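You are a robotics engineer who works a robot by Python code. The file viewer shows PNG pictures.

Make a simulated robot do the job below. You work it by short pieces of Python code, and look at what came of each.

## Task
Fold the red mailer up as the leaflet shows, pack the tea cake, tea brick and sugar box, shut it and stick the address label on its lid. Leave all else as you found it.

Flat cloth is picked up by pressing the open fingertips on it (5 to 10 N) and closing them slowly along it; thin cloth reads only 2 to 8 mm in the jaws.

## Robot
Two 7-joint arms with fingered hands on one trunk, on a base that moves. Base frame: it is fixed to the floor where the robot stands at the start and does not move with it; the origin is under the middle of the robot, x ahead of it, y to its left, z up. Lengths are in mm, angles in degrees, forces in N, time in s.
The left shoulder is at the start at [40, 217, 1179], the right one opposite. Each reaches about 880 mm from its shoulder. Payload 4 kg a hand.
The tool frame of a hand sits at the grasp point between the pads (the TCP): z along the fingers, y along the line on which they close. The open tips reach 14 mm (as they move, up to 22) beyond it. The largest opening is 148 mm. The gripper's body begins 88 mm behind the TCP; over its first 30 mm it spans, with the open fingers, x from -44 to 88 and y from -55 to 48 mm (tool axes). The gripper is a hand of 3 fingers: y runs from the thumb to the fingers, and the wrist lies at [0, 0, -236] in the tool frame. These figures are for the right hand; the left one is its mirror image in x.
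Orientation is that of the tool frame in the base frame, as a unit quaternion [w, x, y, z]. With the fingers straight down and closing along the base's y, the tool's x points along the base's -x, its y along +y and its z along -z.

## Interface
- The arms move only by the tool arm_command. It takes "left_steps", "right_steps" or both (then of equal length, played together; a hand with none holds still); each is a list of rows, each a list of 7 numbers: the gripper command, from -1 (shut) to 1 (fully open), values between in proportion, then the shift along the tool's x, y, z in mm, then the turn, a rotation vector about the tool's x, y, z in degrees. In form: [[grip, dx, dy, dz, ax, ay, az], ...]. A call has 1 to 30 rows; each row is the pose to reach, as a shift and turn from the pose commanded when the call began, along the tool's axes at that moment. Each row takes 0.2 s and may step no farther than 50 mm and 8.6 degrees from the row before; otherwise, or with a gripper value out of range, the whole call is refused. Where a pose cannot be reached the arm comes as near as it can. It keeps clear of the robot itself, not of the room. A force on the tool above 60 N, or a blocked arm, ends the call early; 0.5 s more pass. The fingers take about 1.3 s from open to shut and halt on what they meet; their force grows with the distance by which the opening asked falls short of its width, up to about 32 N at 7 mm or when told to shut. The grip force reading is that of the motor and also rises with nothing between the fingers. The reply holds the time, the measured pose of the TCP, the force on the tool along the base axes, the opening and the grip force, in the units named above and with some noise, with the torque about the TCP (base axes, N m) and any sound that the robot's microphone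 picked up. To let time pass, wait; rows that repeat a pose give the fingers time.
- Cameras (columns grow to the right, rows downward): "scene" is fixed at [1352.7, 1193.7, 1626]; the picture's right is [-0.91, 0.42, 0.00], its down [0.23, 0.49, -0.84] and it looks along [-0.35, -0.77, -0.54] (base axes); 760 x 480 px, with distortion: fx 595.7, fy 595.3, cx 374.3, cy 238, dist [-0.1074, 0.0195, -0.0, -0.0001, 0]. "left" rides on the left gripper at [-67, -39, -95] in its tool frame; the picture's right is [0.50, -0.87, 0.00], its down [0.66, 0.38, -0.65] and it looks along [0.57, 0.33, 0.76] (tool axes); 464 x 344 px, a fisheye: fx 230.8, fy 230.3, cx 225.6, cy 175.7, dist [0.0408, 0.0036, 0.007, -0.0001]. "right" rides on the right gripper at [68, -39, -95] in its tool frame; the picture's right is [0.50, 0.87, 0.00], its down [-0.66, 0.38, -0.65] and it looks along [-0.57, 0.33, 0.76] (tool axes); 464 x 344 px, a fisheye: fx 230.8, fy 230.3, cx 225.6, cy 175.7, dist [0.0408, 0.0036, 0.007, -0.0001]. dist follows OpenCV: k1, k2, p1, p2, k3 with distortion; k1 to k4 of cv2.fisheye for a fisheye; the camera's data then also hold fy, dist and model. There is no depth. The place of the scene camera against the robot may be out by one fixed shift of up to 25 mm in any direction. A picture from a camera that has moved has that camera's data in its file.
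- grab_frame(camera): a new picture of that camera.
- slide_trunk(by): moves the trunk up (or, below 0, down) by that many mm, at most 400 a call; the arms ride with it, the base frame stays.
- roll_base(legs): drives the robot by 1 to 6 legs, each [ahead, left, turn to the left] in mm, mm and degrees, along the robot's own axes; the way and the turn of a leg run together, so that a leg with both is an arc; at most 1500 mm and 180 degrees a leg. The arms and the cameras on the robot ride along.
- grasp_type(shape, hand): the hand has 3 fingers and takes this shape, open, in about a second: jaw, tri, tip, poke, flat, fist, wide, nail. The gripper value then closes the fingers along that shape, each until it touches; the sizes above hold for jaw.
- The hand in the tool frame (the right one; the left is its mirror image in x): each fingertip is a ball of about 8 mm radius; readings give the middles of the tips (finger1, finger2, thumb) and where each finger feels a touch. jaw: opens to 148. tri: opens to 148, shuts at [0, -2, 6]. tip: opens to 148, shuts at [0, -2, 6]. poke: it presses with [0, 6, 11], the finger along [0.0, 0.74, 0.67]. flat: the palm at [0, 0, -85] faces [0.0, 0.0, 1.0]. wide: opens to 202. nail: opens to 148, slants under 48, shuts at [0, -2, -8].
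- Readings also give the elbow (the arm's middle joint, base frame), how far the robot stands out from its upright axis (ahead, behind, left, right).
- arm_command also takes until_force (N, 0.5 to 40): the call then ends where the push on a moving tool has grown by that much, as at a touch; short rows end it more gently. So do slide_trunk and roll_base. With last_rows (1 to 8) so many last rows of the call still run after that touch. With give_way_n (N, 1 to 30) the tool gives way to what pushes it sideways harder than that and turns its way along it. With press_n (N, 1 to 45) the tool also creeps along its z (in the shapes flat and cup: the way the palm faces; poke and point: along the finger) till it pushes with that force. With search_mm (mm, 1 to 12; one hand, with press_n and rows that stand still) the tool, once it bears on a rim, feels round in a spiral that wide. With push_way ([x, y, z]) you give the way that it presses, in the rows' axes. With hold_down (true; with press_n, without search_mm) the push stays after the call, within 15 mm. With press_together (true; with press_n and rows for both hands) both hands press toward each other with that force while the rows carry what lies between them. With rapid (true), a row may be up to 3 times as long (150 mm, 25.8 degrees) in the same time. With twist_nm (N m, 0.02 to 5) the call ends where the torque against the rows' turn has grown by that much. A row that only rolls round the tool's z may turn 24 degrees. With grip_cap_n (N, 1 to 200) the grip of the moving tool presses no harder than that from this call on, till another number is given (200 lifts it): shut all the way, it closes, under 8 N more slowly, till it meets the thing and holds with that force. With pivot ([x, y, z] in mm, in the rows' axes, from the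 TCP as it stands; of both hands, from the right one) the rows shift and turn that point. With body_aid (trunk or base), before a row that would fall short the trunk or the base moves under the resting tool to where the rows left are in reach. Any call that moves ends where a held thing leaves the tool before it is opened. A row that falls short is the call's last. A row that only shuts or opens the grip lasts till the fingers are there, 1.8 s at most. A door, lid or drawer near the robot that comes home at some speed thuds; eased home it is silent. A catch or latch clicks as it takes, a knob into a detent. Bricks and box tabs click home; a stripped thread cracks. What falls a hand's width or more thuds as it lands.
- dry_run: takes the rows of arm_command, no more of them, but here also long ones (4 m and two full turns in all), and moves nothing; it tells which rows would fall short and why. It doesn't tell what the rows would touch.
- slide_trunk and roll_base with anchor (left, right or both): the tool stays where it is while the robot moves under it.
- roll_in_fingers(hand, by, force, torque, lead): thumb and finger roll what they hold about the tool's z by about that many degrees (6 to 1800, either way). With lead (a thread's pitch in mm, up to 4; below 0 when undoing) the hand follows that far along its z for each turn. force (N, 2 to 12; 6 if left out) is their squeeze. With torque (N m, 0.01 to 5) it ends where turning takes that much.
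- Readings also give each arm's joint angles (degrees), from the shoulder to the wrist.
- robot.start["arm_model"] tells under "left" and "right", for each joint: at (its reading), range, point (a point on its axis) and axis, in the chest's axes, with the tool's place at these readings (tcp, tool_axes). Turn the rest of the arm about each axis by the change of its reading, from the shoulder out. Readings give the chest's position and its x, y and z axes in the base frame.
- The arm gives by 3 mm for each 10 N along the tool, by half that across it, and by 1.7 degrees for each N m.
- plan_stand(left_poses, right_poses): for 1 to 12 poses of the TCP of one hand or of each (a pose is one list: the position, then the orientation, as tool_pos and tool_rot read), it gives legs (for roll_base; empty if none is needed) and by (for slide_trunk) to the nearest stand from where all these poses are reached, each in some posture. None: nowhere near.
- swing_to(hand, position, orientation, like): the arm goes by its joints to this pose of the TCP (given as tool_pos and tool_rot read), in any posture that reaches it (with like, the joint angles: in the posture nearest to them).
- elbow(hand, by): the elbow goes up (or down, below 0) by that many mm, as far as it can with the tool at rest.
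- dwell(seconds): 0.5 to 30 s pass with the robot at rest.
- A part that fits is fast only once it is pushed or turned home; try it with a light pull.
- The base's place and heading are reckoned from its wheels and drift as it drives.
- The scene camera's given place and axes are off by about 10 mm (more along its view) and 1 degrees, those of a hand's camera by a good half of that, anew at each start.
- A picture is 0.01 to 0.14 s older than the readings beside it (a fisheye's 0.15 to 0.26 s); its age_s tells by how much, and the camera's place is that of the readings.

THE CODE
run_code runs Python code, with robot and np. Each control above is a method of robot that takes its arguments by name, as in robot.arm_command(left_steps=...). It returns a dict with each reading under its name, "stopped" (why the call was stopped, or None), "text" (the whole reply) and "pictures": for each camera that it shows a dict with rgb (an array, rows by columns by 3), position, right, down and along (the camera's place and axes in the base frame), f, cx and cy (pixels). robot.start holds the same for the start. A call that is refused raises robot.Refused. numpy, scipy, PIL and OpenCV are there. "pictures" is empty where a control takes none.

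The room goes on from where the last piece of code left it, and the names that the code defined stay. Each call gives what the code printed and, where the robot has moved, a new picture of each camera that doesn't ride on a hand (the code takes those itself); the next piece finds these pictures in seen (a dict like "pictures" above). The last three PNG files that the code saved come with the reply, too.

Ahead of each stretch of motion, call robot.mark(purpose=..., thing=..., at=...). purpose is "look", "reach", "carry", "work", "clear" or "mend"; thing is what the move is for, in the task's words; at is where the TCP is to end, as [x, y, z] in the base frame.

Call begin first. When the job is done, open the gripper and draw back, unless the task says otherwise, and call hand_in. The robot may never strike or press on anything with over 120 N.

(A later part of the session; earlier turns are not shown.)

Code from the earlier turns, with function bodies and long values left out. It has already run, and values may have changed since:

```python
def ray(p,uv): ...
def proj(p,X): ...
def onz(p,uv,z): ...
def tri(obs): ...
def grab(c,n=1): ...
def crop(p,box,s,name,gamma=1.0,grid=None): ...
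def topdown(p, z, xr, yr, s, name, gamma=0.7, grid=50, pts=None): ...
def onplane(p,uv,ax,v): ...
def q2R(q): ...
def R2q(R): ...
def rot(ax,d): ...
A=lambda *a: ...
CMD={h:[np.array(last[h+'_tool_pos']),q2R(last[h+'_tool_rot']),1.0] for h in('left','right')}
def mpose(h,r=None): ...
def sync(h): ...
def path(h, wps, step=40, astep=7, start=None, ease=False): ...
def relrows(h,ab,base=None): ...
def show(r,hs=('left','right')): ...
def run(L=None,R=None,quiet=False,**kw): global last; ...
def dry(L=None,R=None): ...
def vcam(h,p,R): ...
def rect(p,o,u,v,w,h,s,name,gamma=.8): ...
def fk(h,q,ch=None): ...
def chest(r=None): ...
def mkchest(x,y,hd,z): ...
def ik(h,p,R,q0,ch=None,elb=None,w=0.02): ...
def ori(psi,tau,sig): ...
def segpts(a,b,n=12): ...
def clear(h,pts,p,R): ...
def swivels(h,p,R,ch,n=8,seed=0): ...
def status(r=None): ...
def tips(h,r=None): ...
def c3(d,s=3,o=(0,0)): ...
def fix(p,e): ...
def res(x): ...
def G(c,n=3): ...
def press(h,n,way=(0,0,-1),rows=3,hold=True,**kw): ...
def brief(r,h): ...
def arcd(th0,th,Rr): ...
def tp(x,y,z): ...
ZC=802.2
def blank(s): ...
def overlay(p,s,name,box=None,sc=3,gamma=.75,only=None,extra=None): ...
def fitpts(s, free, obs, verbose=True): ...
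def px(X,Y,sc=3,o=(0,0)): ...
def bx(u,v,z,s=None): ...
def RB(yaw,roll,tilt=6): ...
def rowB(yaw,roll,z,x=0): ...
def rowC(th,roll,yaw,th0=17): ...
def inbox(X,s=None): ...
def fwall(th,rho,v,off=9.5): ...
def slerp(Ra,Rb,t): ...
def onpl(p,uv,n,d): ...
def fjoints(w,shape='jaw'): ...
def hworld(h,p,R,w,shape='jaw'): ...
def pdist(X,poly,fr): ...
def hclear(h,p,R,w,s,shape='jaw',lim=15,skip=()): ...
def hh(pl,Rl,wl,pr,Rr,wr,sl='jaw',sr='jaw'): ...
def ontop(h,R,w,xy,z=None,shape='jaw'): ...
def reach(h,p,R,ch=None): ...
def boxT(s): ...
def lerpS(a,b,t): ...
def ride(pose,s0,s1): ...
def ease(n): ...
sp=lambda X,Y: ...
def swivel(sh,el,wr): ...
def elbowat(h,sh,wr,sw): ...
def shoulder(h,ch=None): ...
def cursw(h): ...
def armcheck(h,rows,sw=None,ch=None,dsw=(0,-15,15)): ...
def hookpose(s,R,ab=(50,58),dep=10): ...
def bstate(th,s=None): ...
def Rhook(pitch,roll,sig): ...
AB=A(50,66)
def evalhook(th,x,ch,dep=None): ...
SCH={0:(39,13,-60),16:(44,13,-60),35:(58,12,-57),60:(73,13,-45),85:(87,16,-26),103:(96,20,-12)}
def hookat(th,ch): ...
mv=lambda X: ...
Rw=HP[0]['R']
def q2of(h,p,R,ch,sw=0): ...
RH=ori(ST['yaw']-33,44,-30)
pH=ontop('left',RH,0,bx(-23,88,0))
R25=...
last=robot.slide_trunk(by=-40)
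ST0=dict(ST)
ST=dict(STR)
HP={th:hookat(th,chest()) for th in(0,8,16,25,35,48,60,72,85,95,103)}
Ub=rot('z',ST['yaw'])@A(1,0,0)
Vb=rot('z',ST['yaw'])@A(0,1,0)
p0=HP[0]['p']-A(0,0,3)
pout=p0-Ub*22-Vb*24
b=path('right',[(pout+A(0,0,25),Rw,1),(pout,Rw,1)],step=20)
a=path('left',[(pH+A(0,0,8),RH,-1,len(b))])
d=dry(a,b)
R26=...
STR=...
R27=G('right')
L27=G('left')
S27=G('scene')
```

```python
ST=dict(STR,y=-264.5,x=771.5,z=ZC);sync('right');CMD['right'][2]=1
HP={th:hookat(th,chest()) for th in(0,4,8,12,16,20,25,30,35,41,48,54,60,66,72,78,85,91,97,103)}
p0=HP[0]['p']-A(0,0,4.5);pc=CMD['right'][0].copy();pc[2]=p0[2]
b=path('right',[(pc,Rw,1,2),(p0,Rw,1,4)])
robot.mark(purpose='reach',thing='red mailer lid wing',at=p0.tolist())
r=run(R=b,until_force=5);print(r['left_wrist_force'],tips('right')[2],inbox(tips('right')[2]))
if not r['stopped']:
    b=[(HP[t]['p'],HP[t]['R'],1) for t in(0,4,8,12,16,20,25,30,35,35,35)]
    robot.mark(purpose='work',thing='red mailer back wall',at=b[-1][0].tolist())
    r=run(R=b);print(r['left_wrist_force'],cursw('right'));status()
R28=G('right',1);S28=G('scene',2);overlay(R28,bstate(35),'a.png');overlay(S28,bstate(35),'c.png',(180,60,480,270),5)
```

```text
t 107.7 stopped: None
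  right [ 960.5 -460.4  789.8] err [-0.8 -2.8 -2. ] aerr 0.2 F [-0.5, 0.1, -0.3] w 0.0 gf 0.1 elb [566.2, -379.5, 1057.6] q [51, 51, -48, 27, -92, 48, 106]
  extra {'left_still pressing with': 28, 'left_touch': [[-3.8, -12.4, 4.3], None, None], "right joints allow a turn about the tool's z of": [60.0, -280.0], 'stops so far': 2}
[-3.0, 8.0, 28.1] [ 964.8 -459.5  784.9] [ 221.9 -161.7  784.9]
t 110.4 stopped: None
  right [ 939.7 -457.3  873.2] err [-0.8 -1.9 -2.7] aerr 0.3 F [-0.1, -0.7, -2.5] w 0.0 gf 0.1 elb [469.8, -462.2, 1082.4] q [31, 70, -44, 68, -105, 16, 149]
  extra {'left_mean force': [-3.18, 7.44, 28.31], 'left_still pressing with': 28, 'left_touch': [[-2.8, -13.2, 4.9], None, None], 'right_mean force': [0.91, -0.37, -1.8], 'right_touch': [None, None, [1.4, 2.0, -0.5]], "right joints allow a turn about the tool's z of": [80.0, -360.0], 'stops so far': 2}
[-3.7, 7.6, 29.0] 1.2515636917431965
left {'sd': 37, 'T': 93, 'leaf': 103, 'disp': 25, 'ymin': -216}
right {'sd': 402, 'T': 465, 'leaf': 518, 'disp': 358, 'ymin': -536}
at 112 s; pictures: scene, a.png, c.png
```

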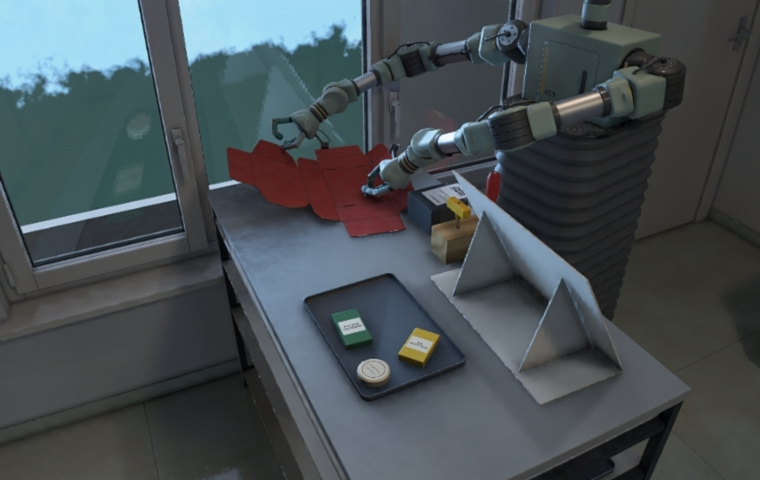

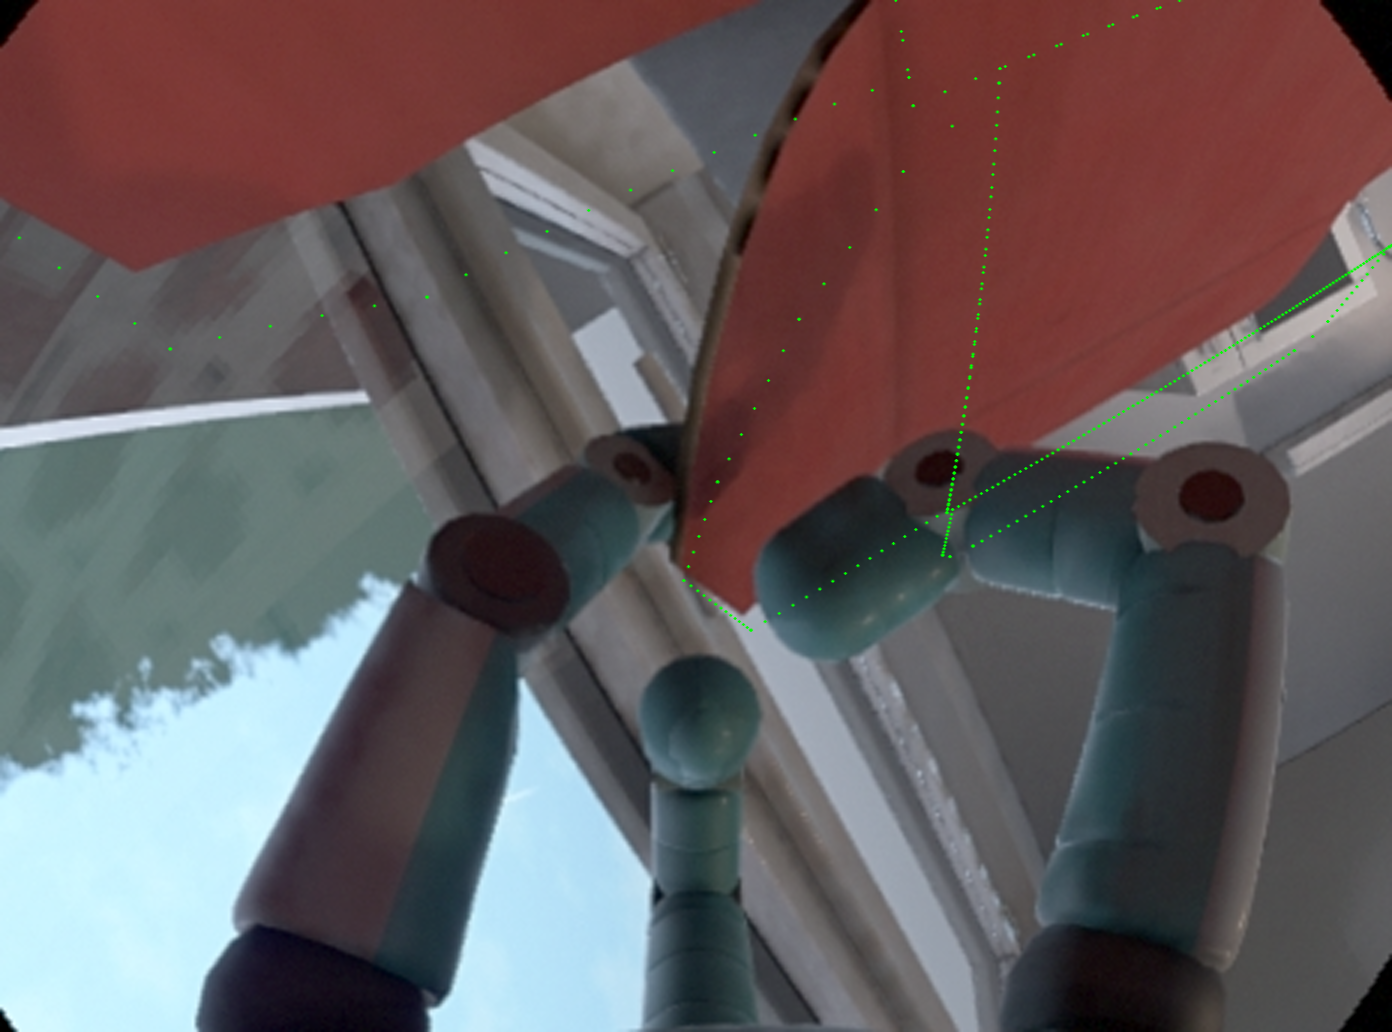

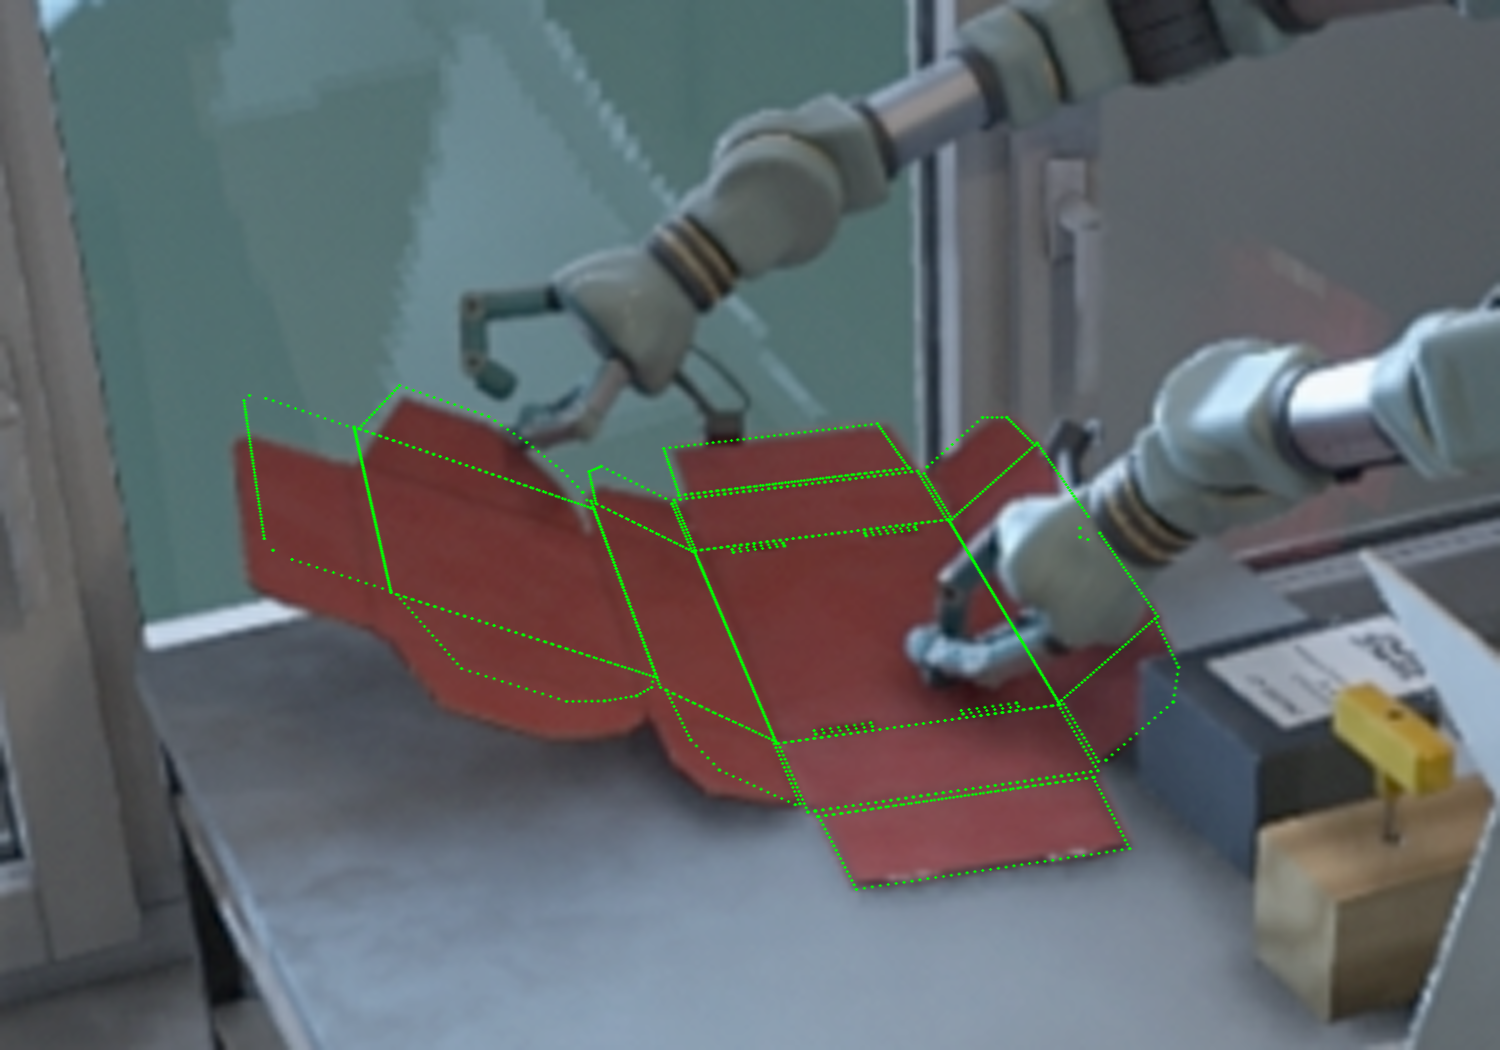

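```python
status()
print(ST, AB, SCH)
```

```text
left {'sd': 37, 'T': 93, 'leaf': 103, 'disp': 25, 'ymin': -216}
right {'sd': 402, 'T': 465, 'leaf': 518, 'disp': 358, 'ymin': -536}
{'x': 771.5, 'y': -264.5, 'yaw': -9.172885345258347, 'f': 39.284986293916845, 'z': 802.2} [50. 66.] {0: (39, 13, -60), 16: (44, 13, -60), 35: (58, 12, -57), 60: (73, 13, -45), 85: (87, 16, -26), 103: (96, 20, -12)}
at 112 s; pictures: none, as the robot has not moved
```

```python
S29=G('scene',5);R29=G('right',3);L29=G('left',3)
crop(S29,(180,60,480,270),5,'s.png',0.8)
crop(R29,(0,0,464,344),3,'r.png',0.8)
crop(L29,(0,0,464,344),3,'l.png',0.8)
```

```text
at 119 s; pictures: s.png, r.png, l.png
```

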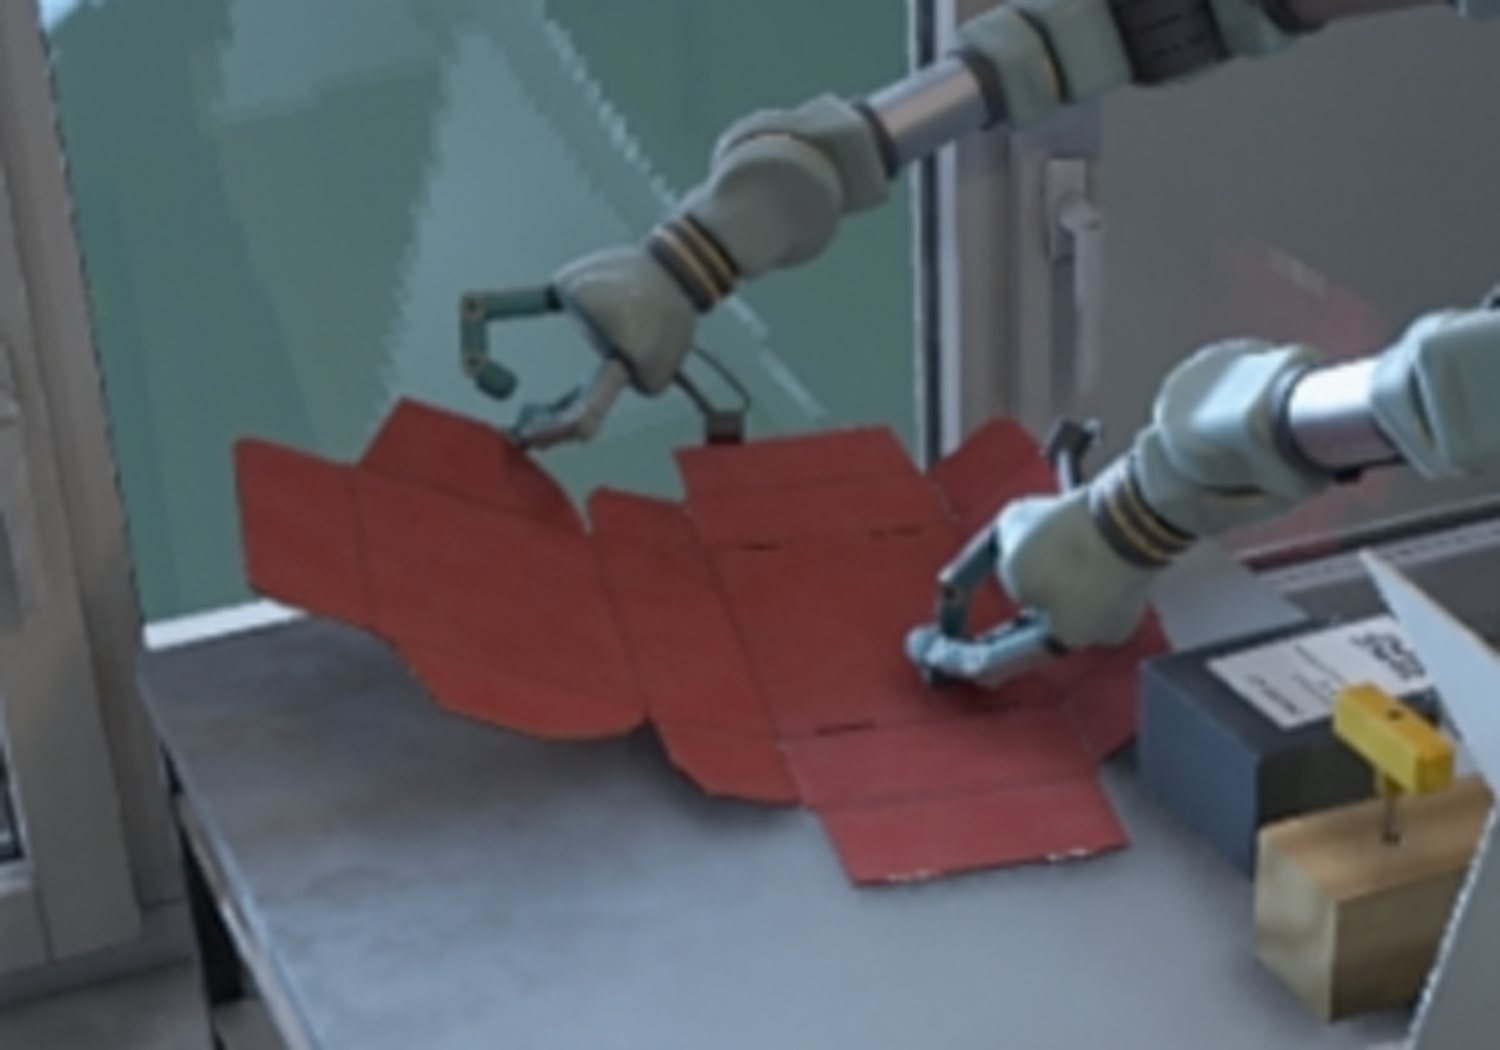

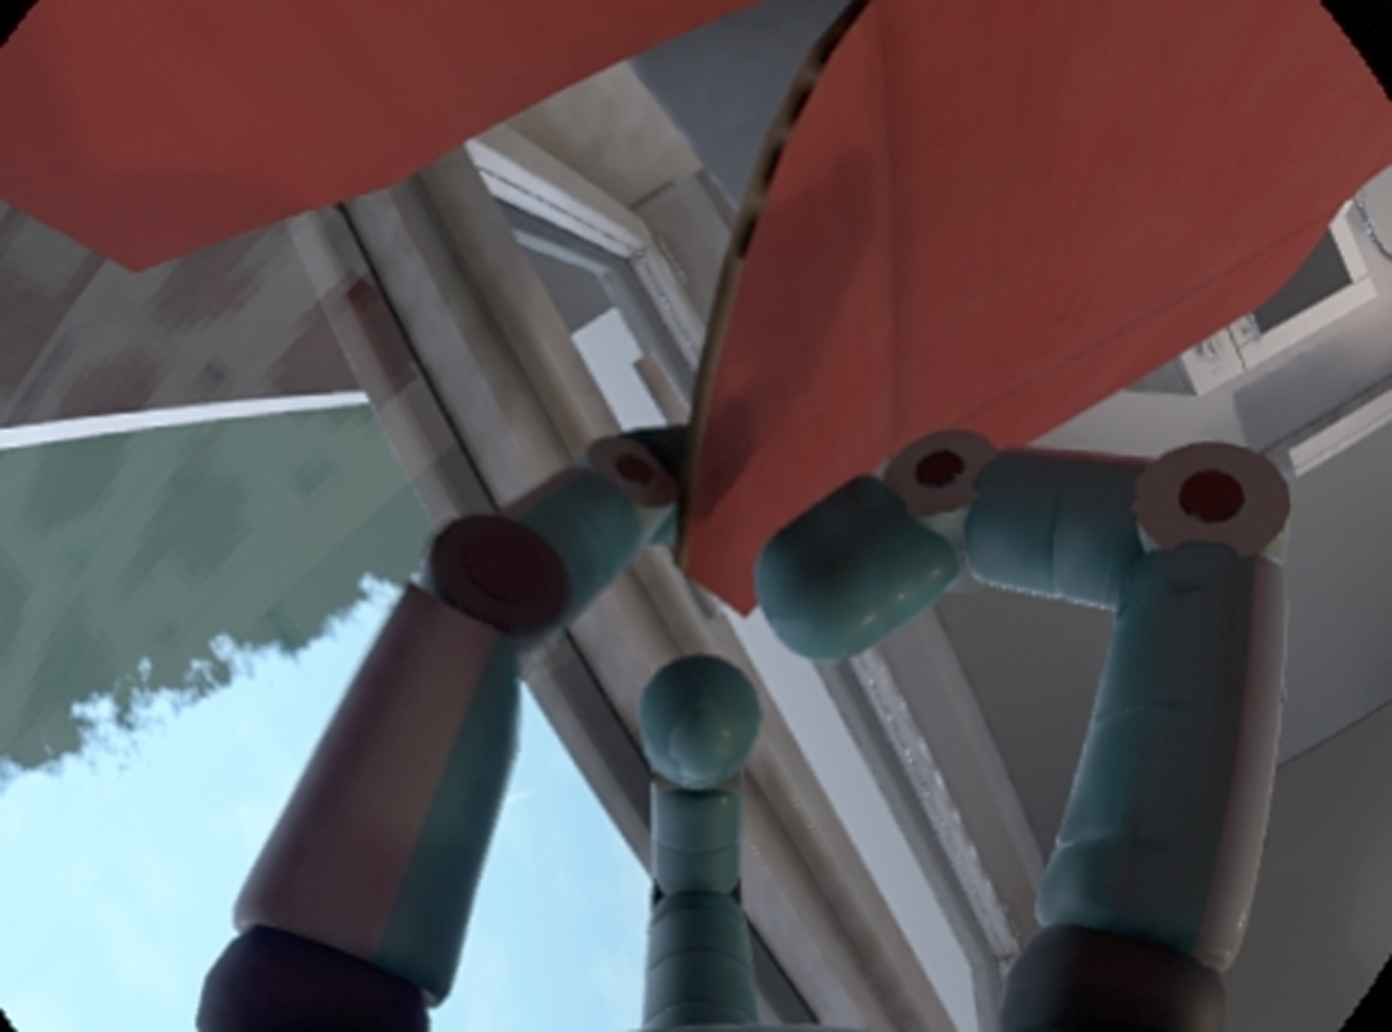

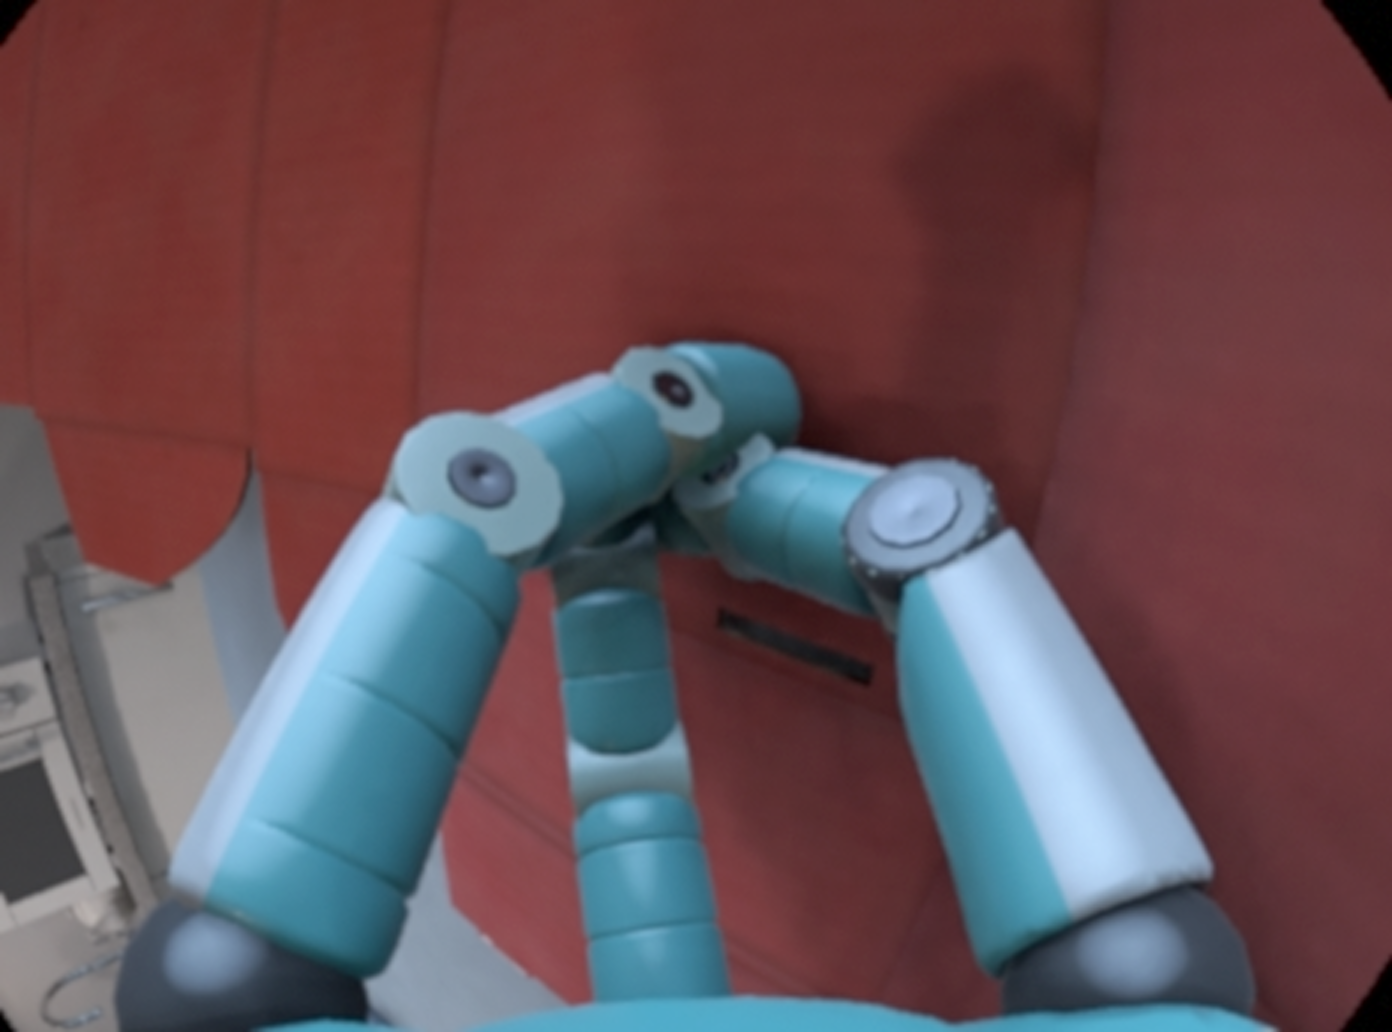

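```python
s_=lambda X,Y:px(X,Y,5,(180,60))
obs=[(S29,'wR',5,s_(405,398)),(S29,'wR',6,s_(358,466)),(S29,'lid',2,s_(375,628)),(S29,'wL',5,s_(448,708)),(S29,'lid',1,s_(645,720)),(S29,'lid',0,s_(590,532)),
(S29,'floor',3,s_(707,548)),(S29,'floor',2,s_(782,742)),(S29,'iL',2,s_(853,884)),(S29,'iL',1,s_(1127,845)),(S29,'iR',2,s_(677,452)),(S29,'iR',1,s_(890,428)),
(S29,'t',('e',3),s_(241,510)),
(R29,'wR',('e',6),px(890,250)),(R29,'wR',('e',6),px(884,60)),(R29,'wR',5,px(688,570)),(R29,'lid',('e',2),px(1200,280)),(R29,'iR',2,px(135,272)),
(L29,'lid',1,px(250,452)),(L29,'lid',('e',0),px(265,100)),(L29,'b',('e',len(blank(ST)[0]['b'])-1),px(436,100)),(L29,'lid',('e',2),px(30,200)),(L29,'floor',('e',0),px(1095,150))]
S1=fitpts(dict(ST,b=18,lid=0,wR=20,t=0),['x','y','yaw','b','lid','wR','t'],obs)
overlay(S29,S1,'s.png',(180,60,480,270),5)
overlay(R29,S1,'r.png')
overlay(L29,S1,'l.png')
print(tips('right'), last['right_fingertips'])
Pn,F=blank(S1);T=tips('right')[2];o,a,b,n=F['wR'];print((T-o)@a,(T-o)@b,(T-o)@n)
```

```text
{'x': 772.4, 'y': -274.6, 'yaw': -6.5, 'b': 23.5, 'lid': -7.6, 'wR': 27.6, 't': 28.3} res [  -8.     4.5   -7.1    7.1   -1.     8.6    0.     5.5  -65.5  -43.8   -4.    -0.5   -5.6   -0.    -0.4   -1.     4.1   -1.     2.7   -2.6   -7.7
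   -1.    -8.1   -2.    -0.     1.6   -1.1   20.9   -8.4   -0.6 -183.2   93.7  -54.9 -160.4  -60.3    3.8  -56.8   -0.4]
[[ 910.7 -440.5  890.6]
 [ 921.3 -469.3  904.5]
 [ 944.1 -456.9  869.7]] [[16.9, 8.8, -32.6], [-16.7, 10.5, -32.7], [0.3, -0.6, 5.6]]
58.348500423463456 50.11143633469627 -2.3718395176675515
at 119 s; pictures: s.png, r.png, l.png
```

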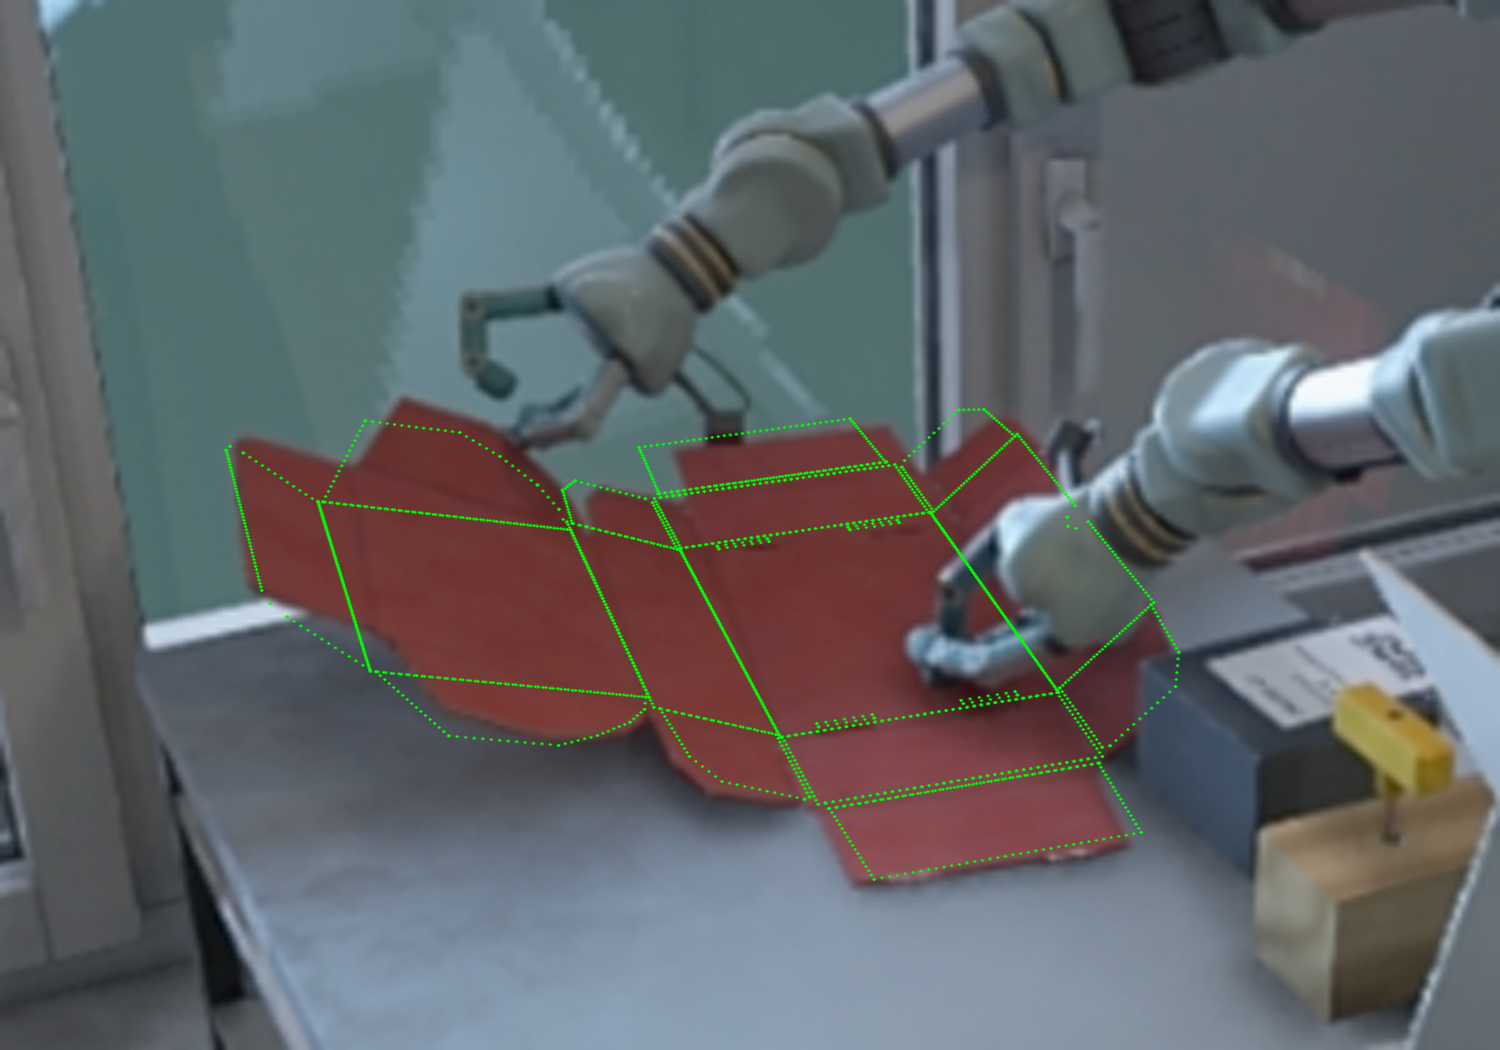

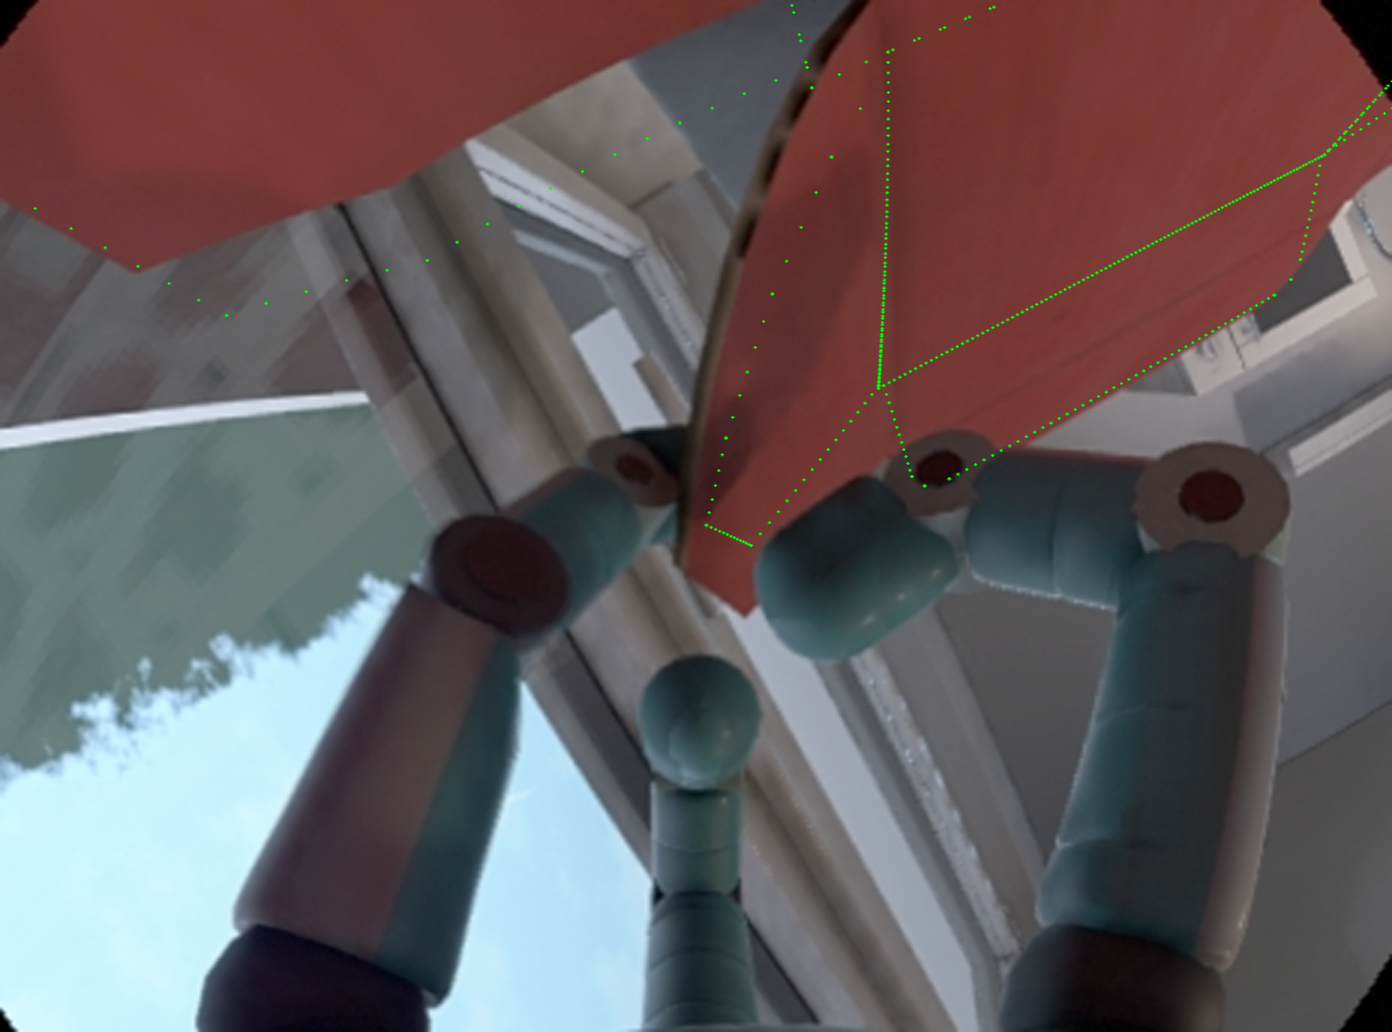

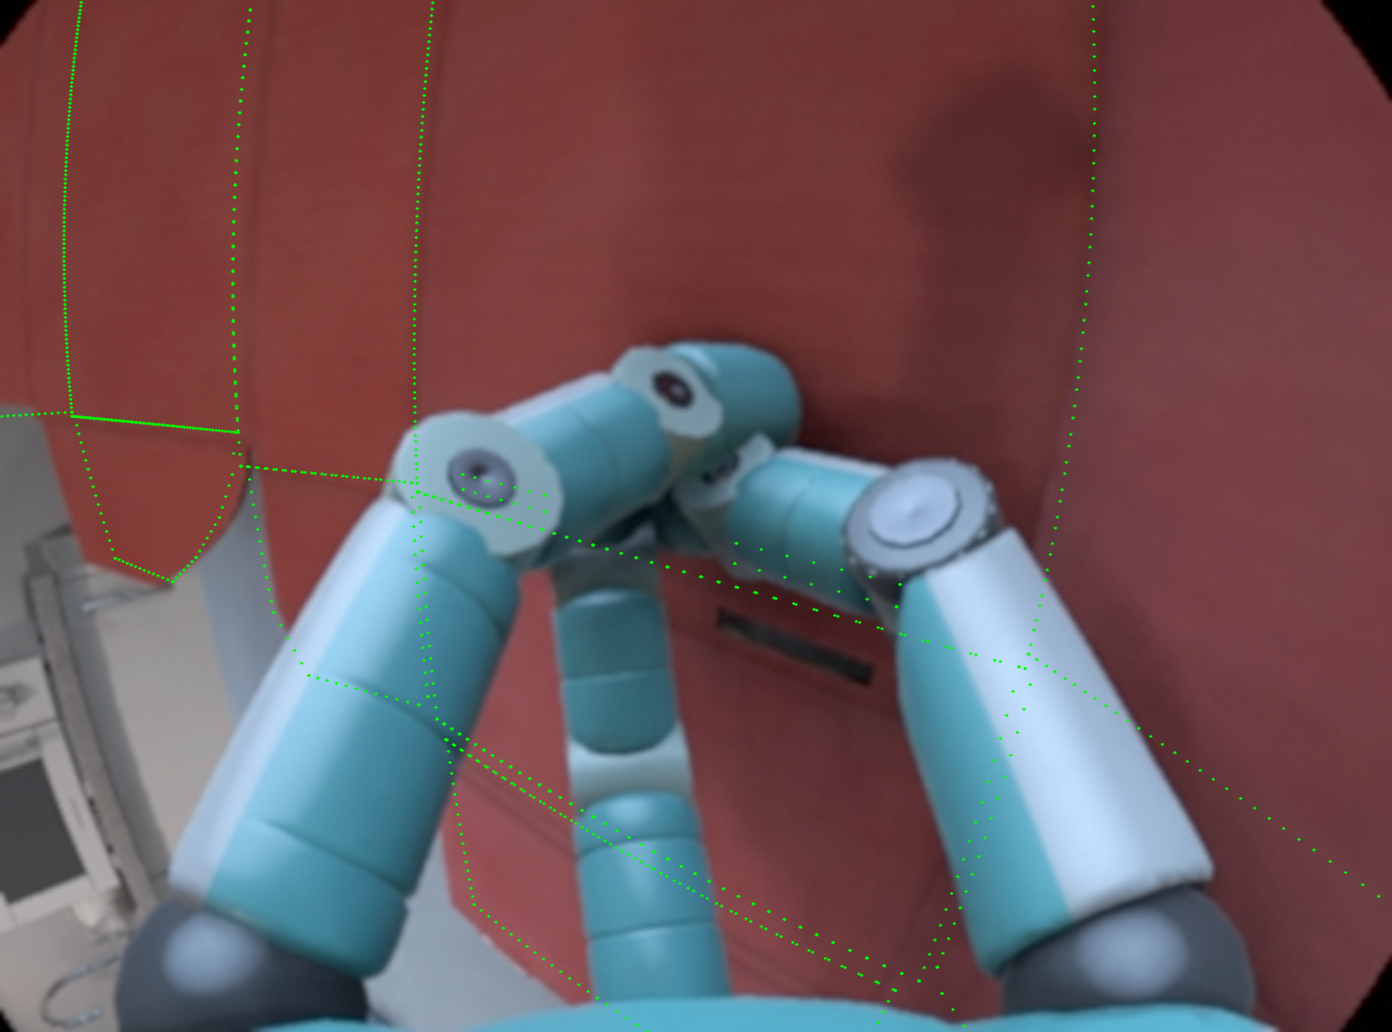

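```python
obs=[(S29,'wR',5,s_(405,398)),(S29,'wR',6,s_(358,466)),(S29,'lid',2,s_(375,628)),(S29,'wL',5,s_(448,708)),(S29,'lid',3,s_(643,712)),(S29,'lid',0,s_(590,532)),
(S29,'floor',3,s_(707,548)),(S29,'floor',2,s_(782,742)),(S29,'iL',2,s_(853,884)),(S29,'iL',1,s_(1127,845)),(S29,'iR',2,s_(677,452)),(S29,'iR',1,s_(890,428)),
(S29,'t',('e',3),s_(241,510)),
(R29,'wR',('e',6),px(890,250)),(R29,'wR',('e',6),px(884,60)),(R29,'wR',5,px(748,615)),(R29,'lid',('e',1),px(1200,280)),(R29,'iR',2,px(135,272)),
(L29,'lid',3,px(250,452)),(L29,'lid',('e',3),px(265,100)),(L29,'b',('e',3),px(436,100)),(L29,'lid',('e',1),px(30,200)),(L29,'floor',('e',0),px(1095,150)),(L29,'slotLf',(-42,116.5),px(795,647))]
S1=fitpts(dict(ST,b=18,lid=0,wR=20,t=0),['x','y','yaw','b','lid','wR','t','wL'],obs)
overlay(S29,S1,'s.png',(180,60,480,270),5)
overlay(R29,S1,'r.png')
overlay(L29,S1,'l.png')
Pn,F=blank(S1);T=tips('right')[2];o,a,b,n=F['wR'];print((T-o)@a,(T-o)@b,(T-o)@n)
```

```text
{'x': 771.8, 'y': -266.4, 'yaw': -8.5, 'b': 17.2, 'lid': 9.5, 'wR': 25.4, 't': 4.0, 'wL': 1.2} res [  -2.6    0.5   -3.4    0.3    0.1    1.3   -0.    -0.    -0.3    0.2   -2.7    2.    -3.3    0.4   -0.9    0.     1.5    0.6    1.1   -0.    -3.9
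   -0.8   -3.9   -1.1    0.    -3.4   -0.1    4.1   -7.6   -0.6 -215.7   92.     1.4   -5.5    1.2    3.    -1.5    0.1   -0.7   -9.2]
57.19797398225348 61.51566515654224 -5.268572173876475
at 119 s; pictures: s.png, r.png, l.png
```

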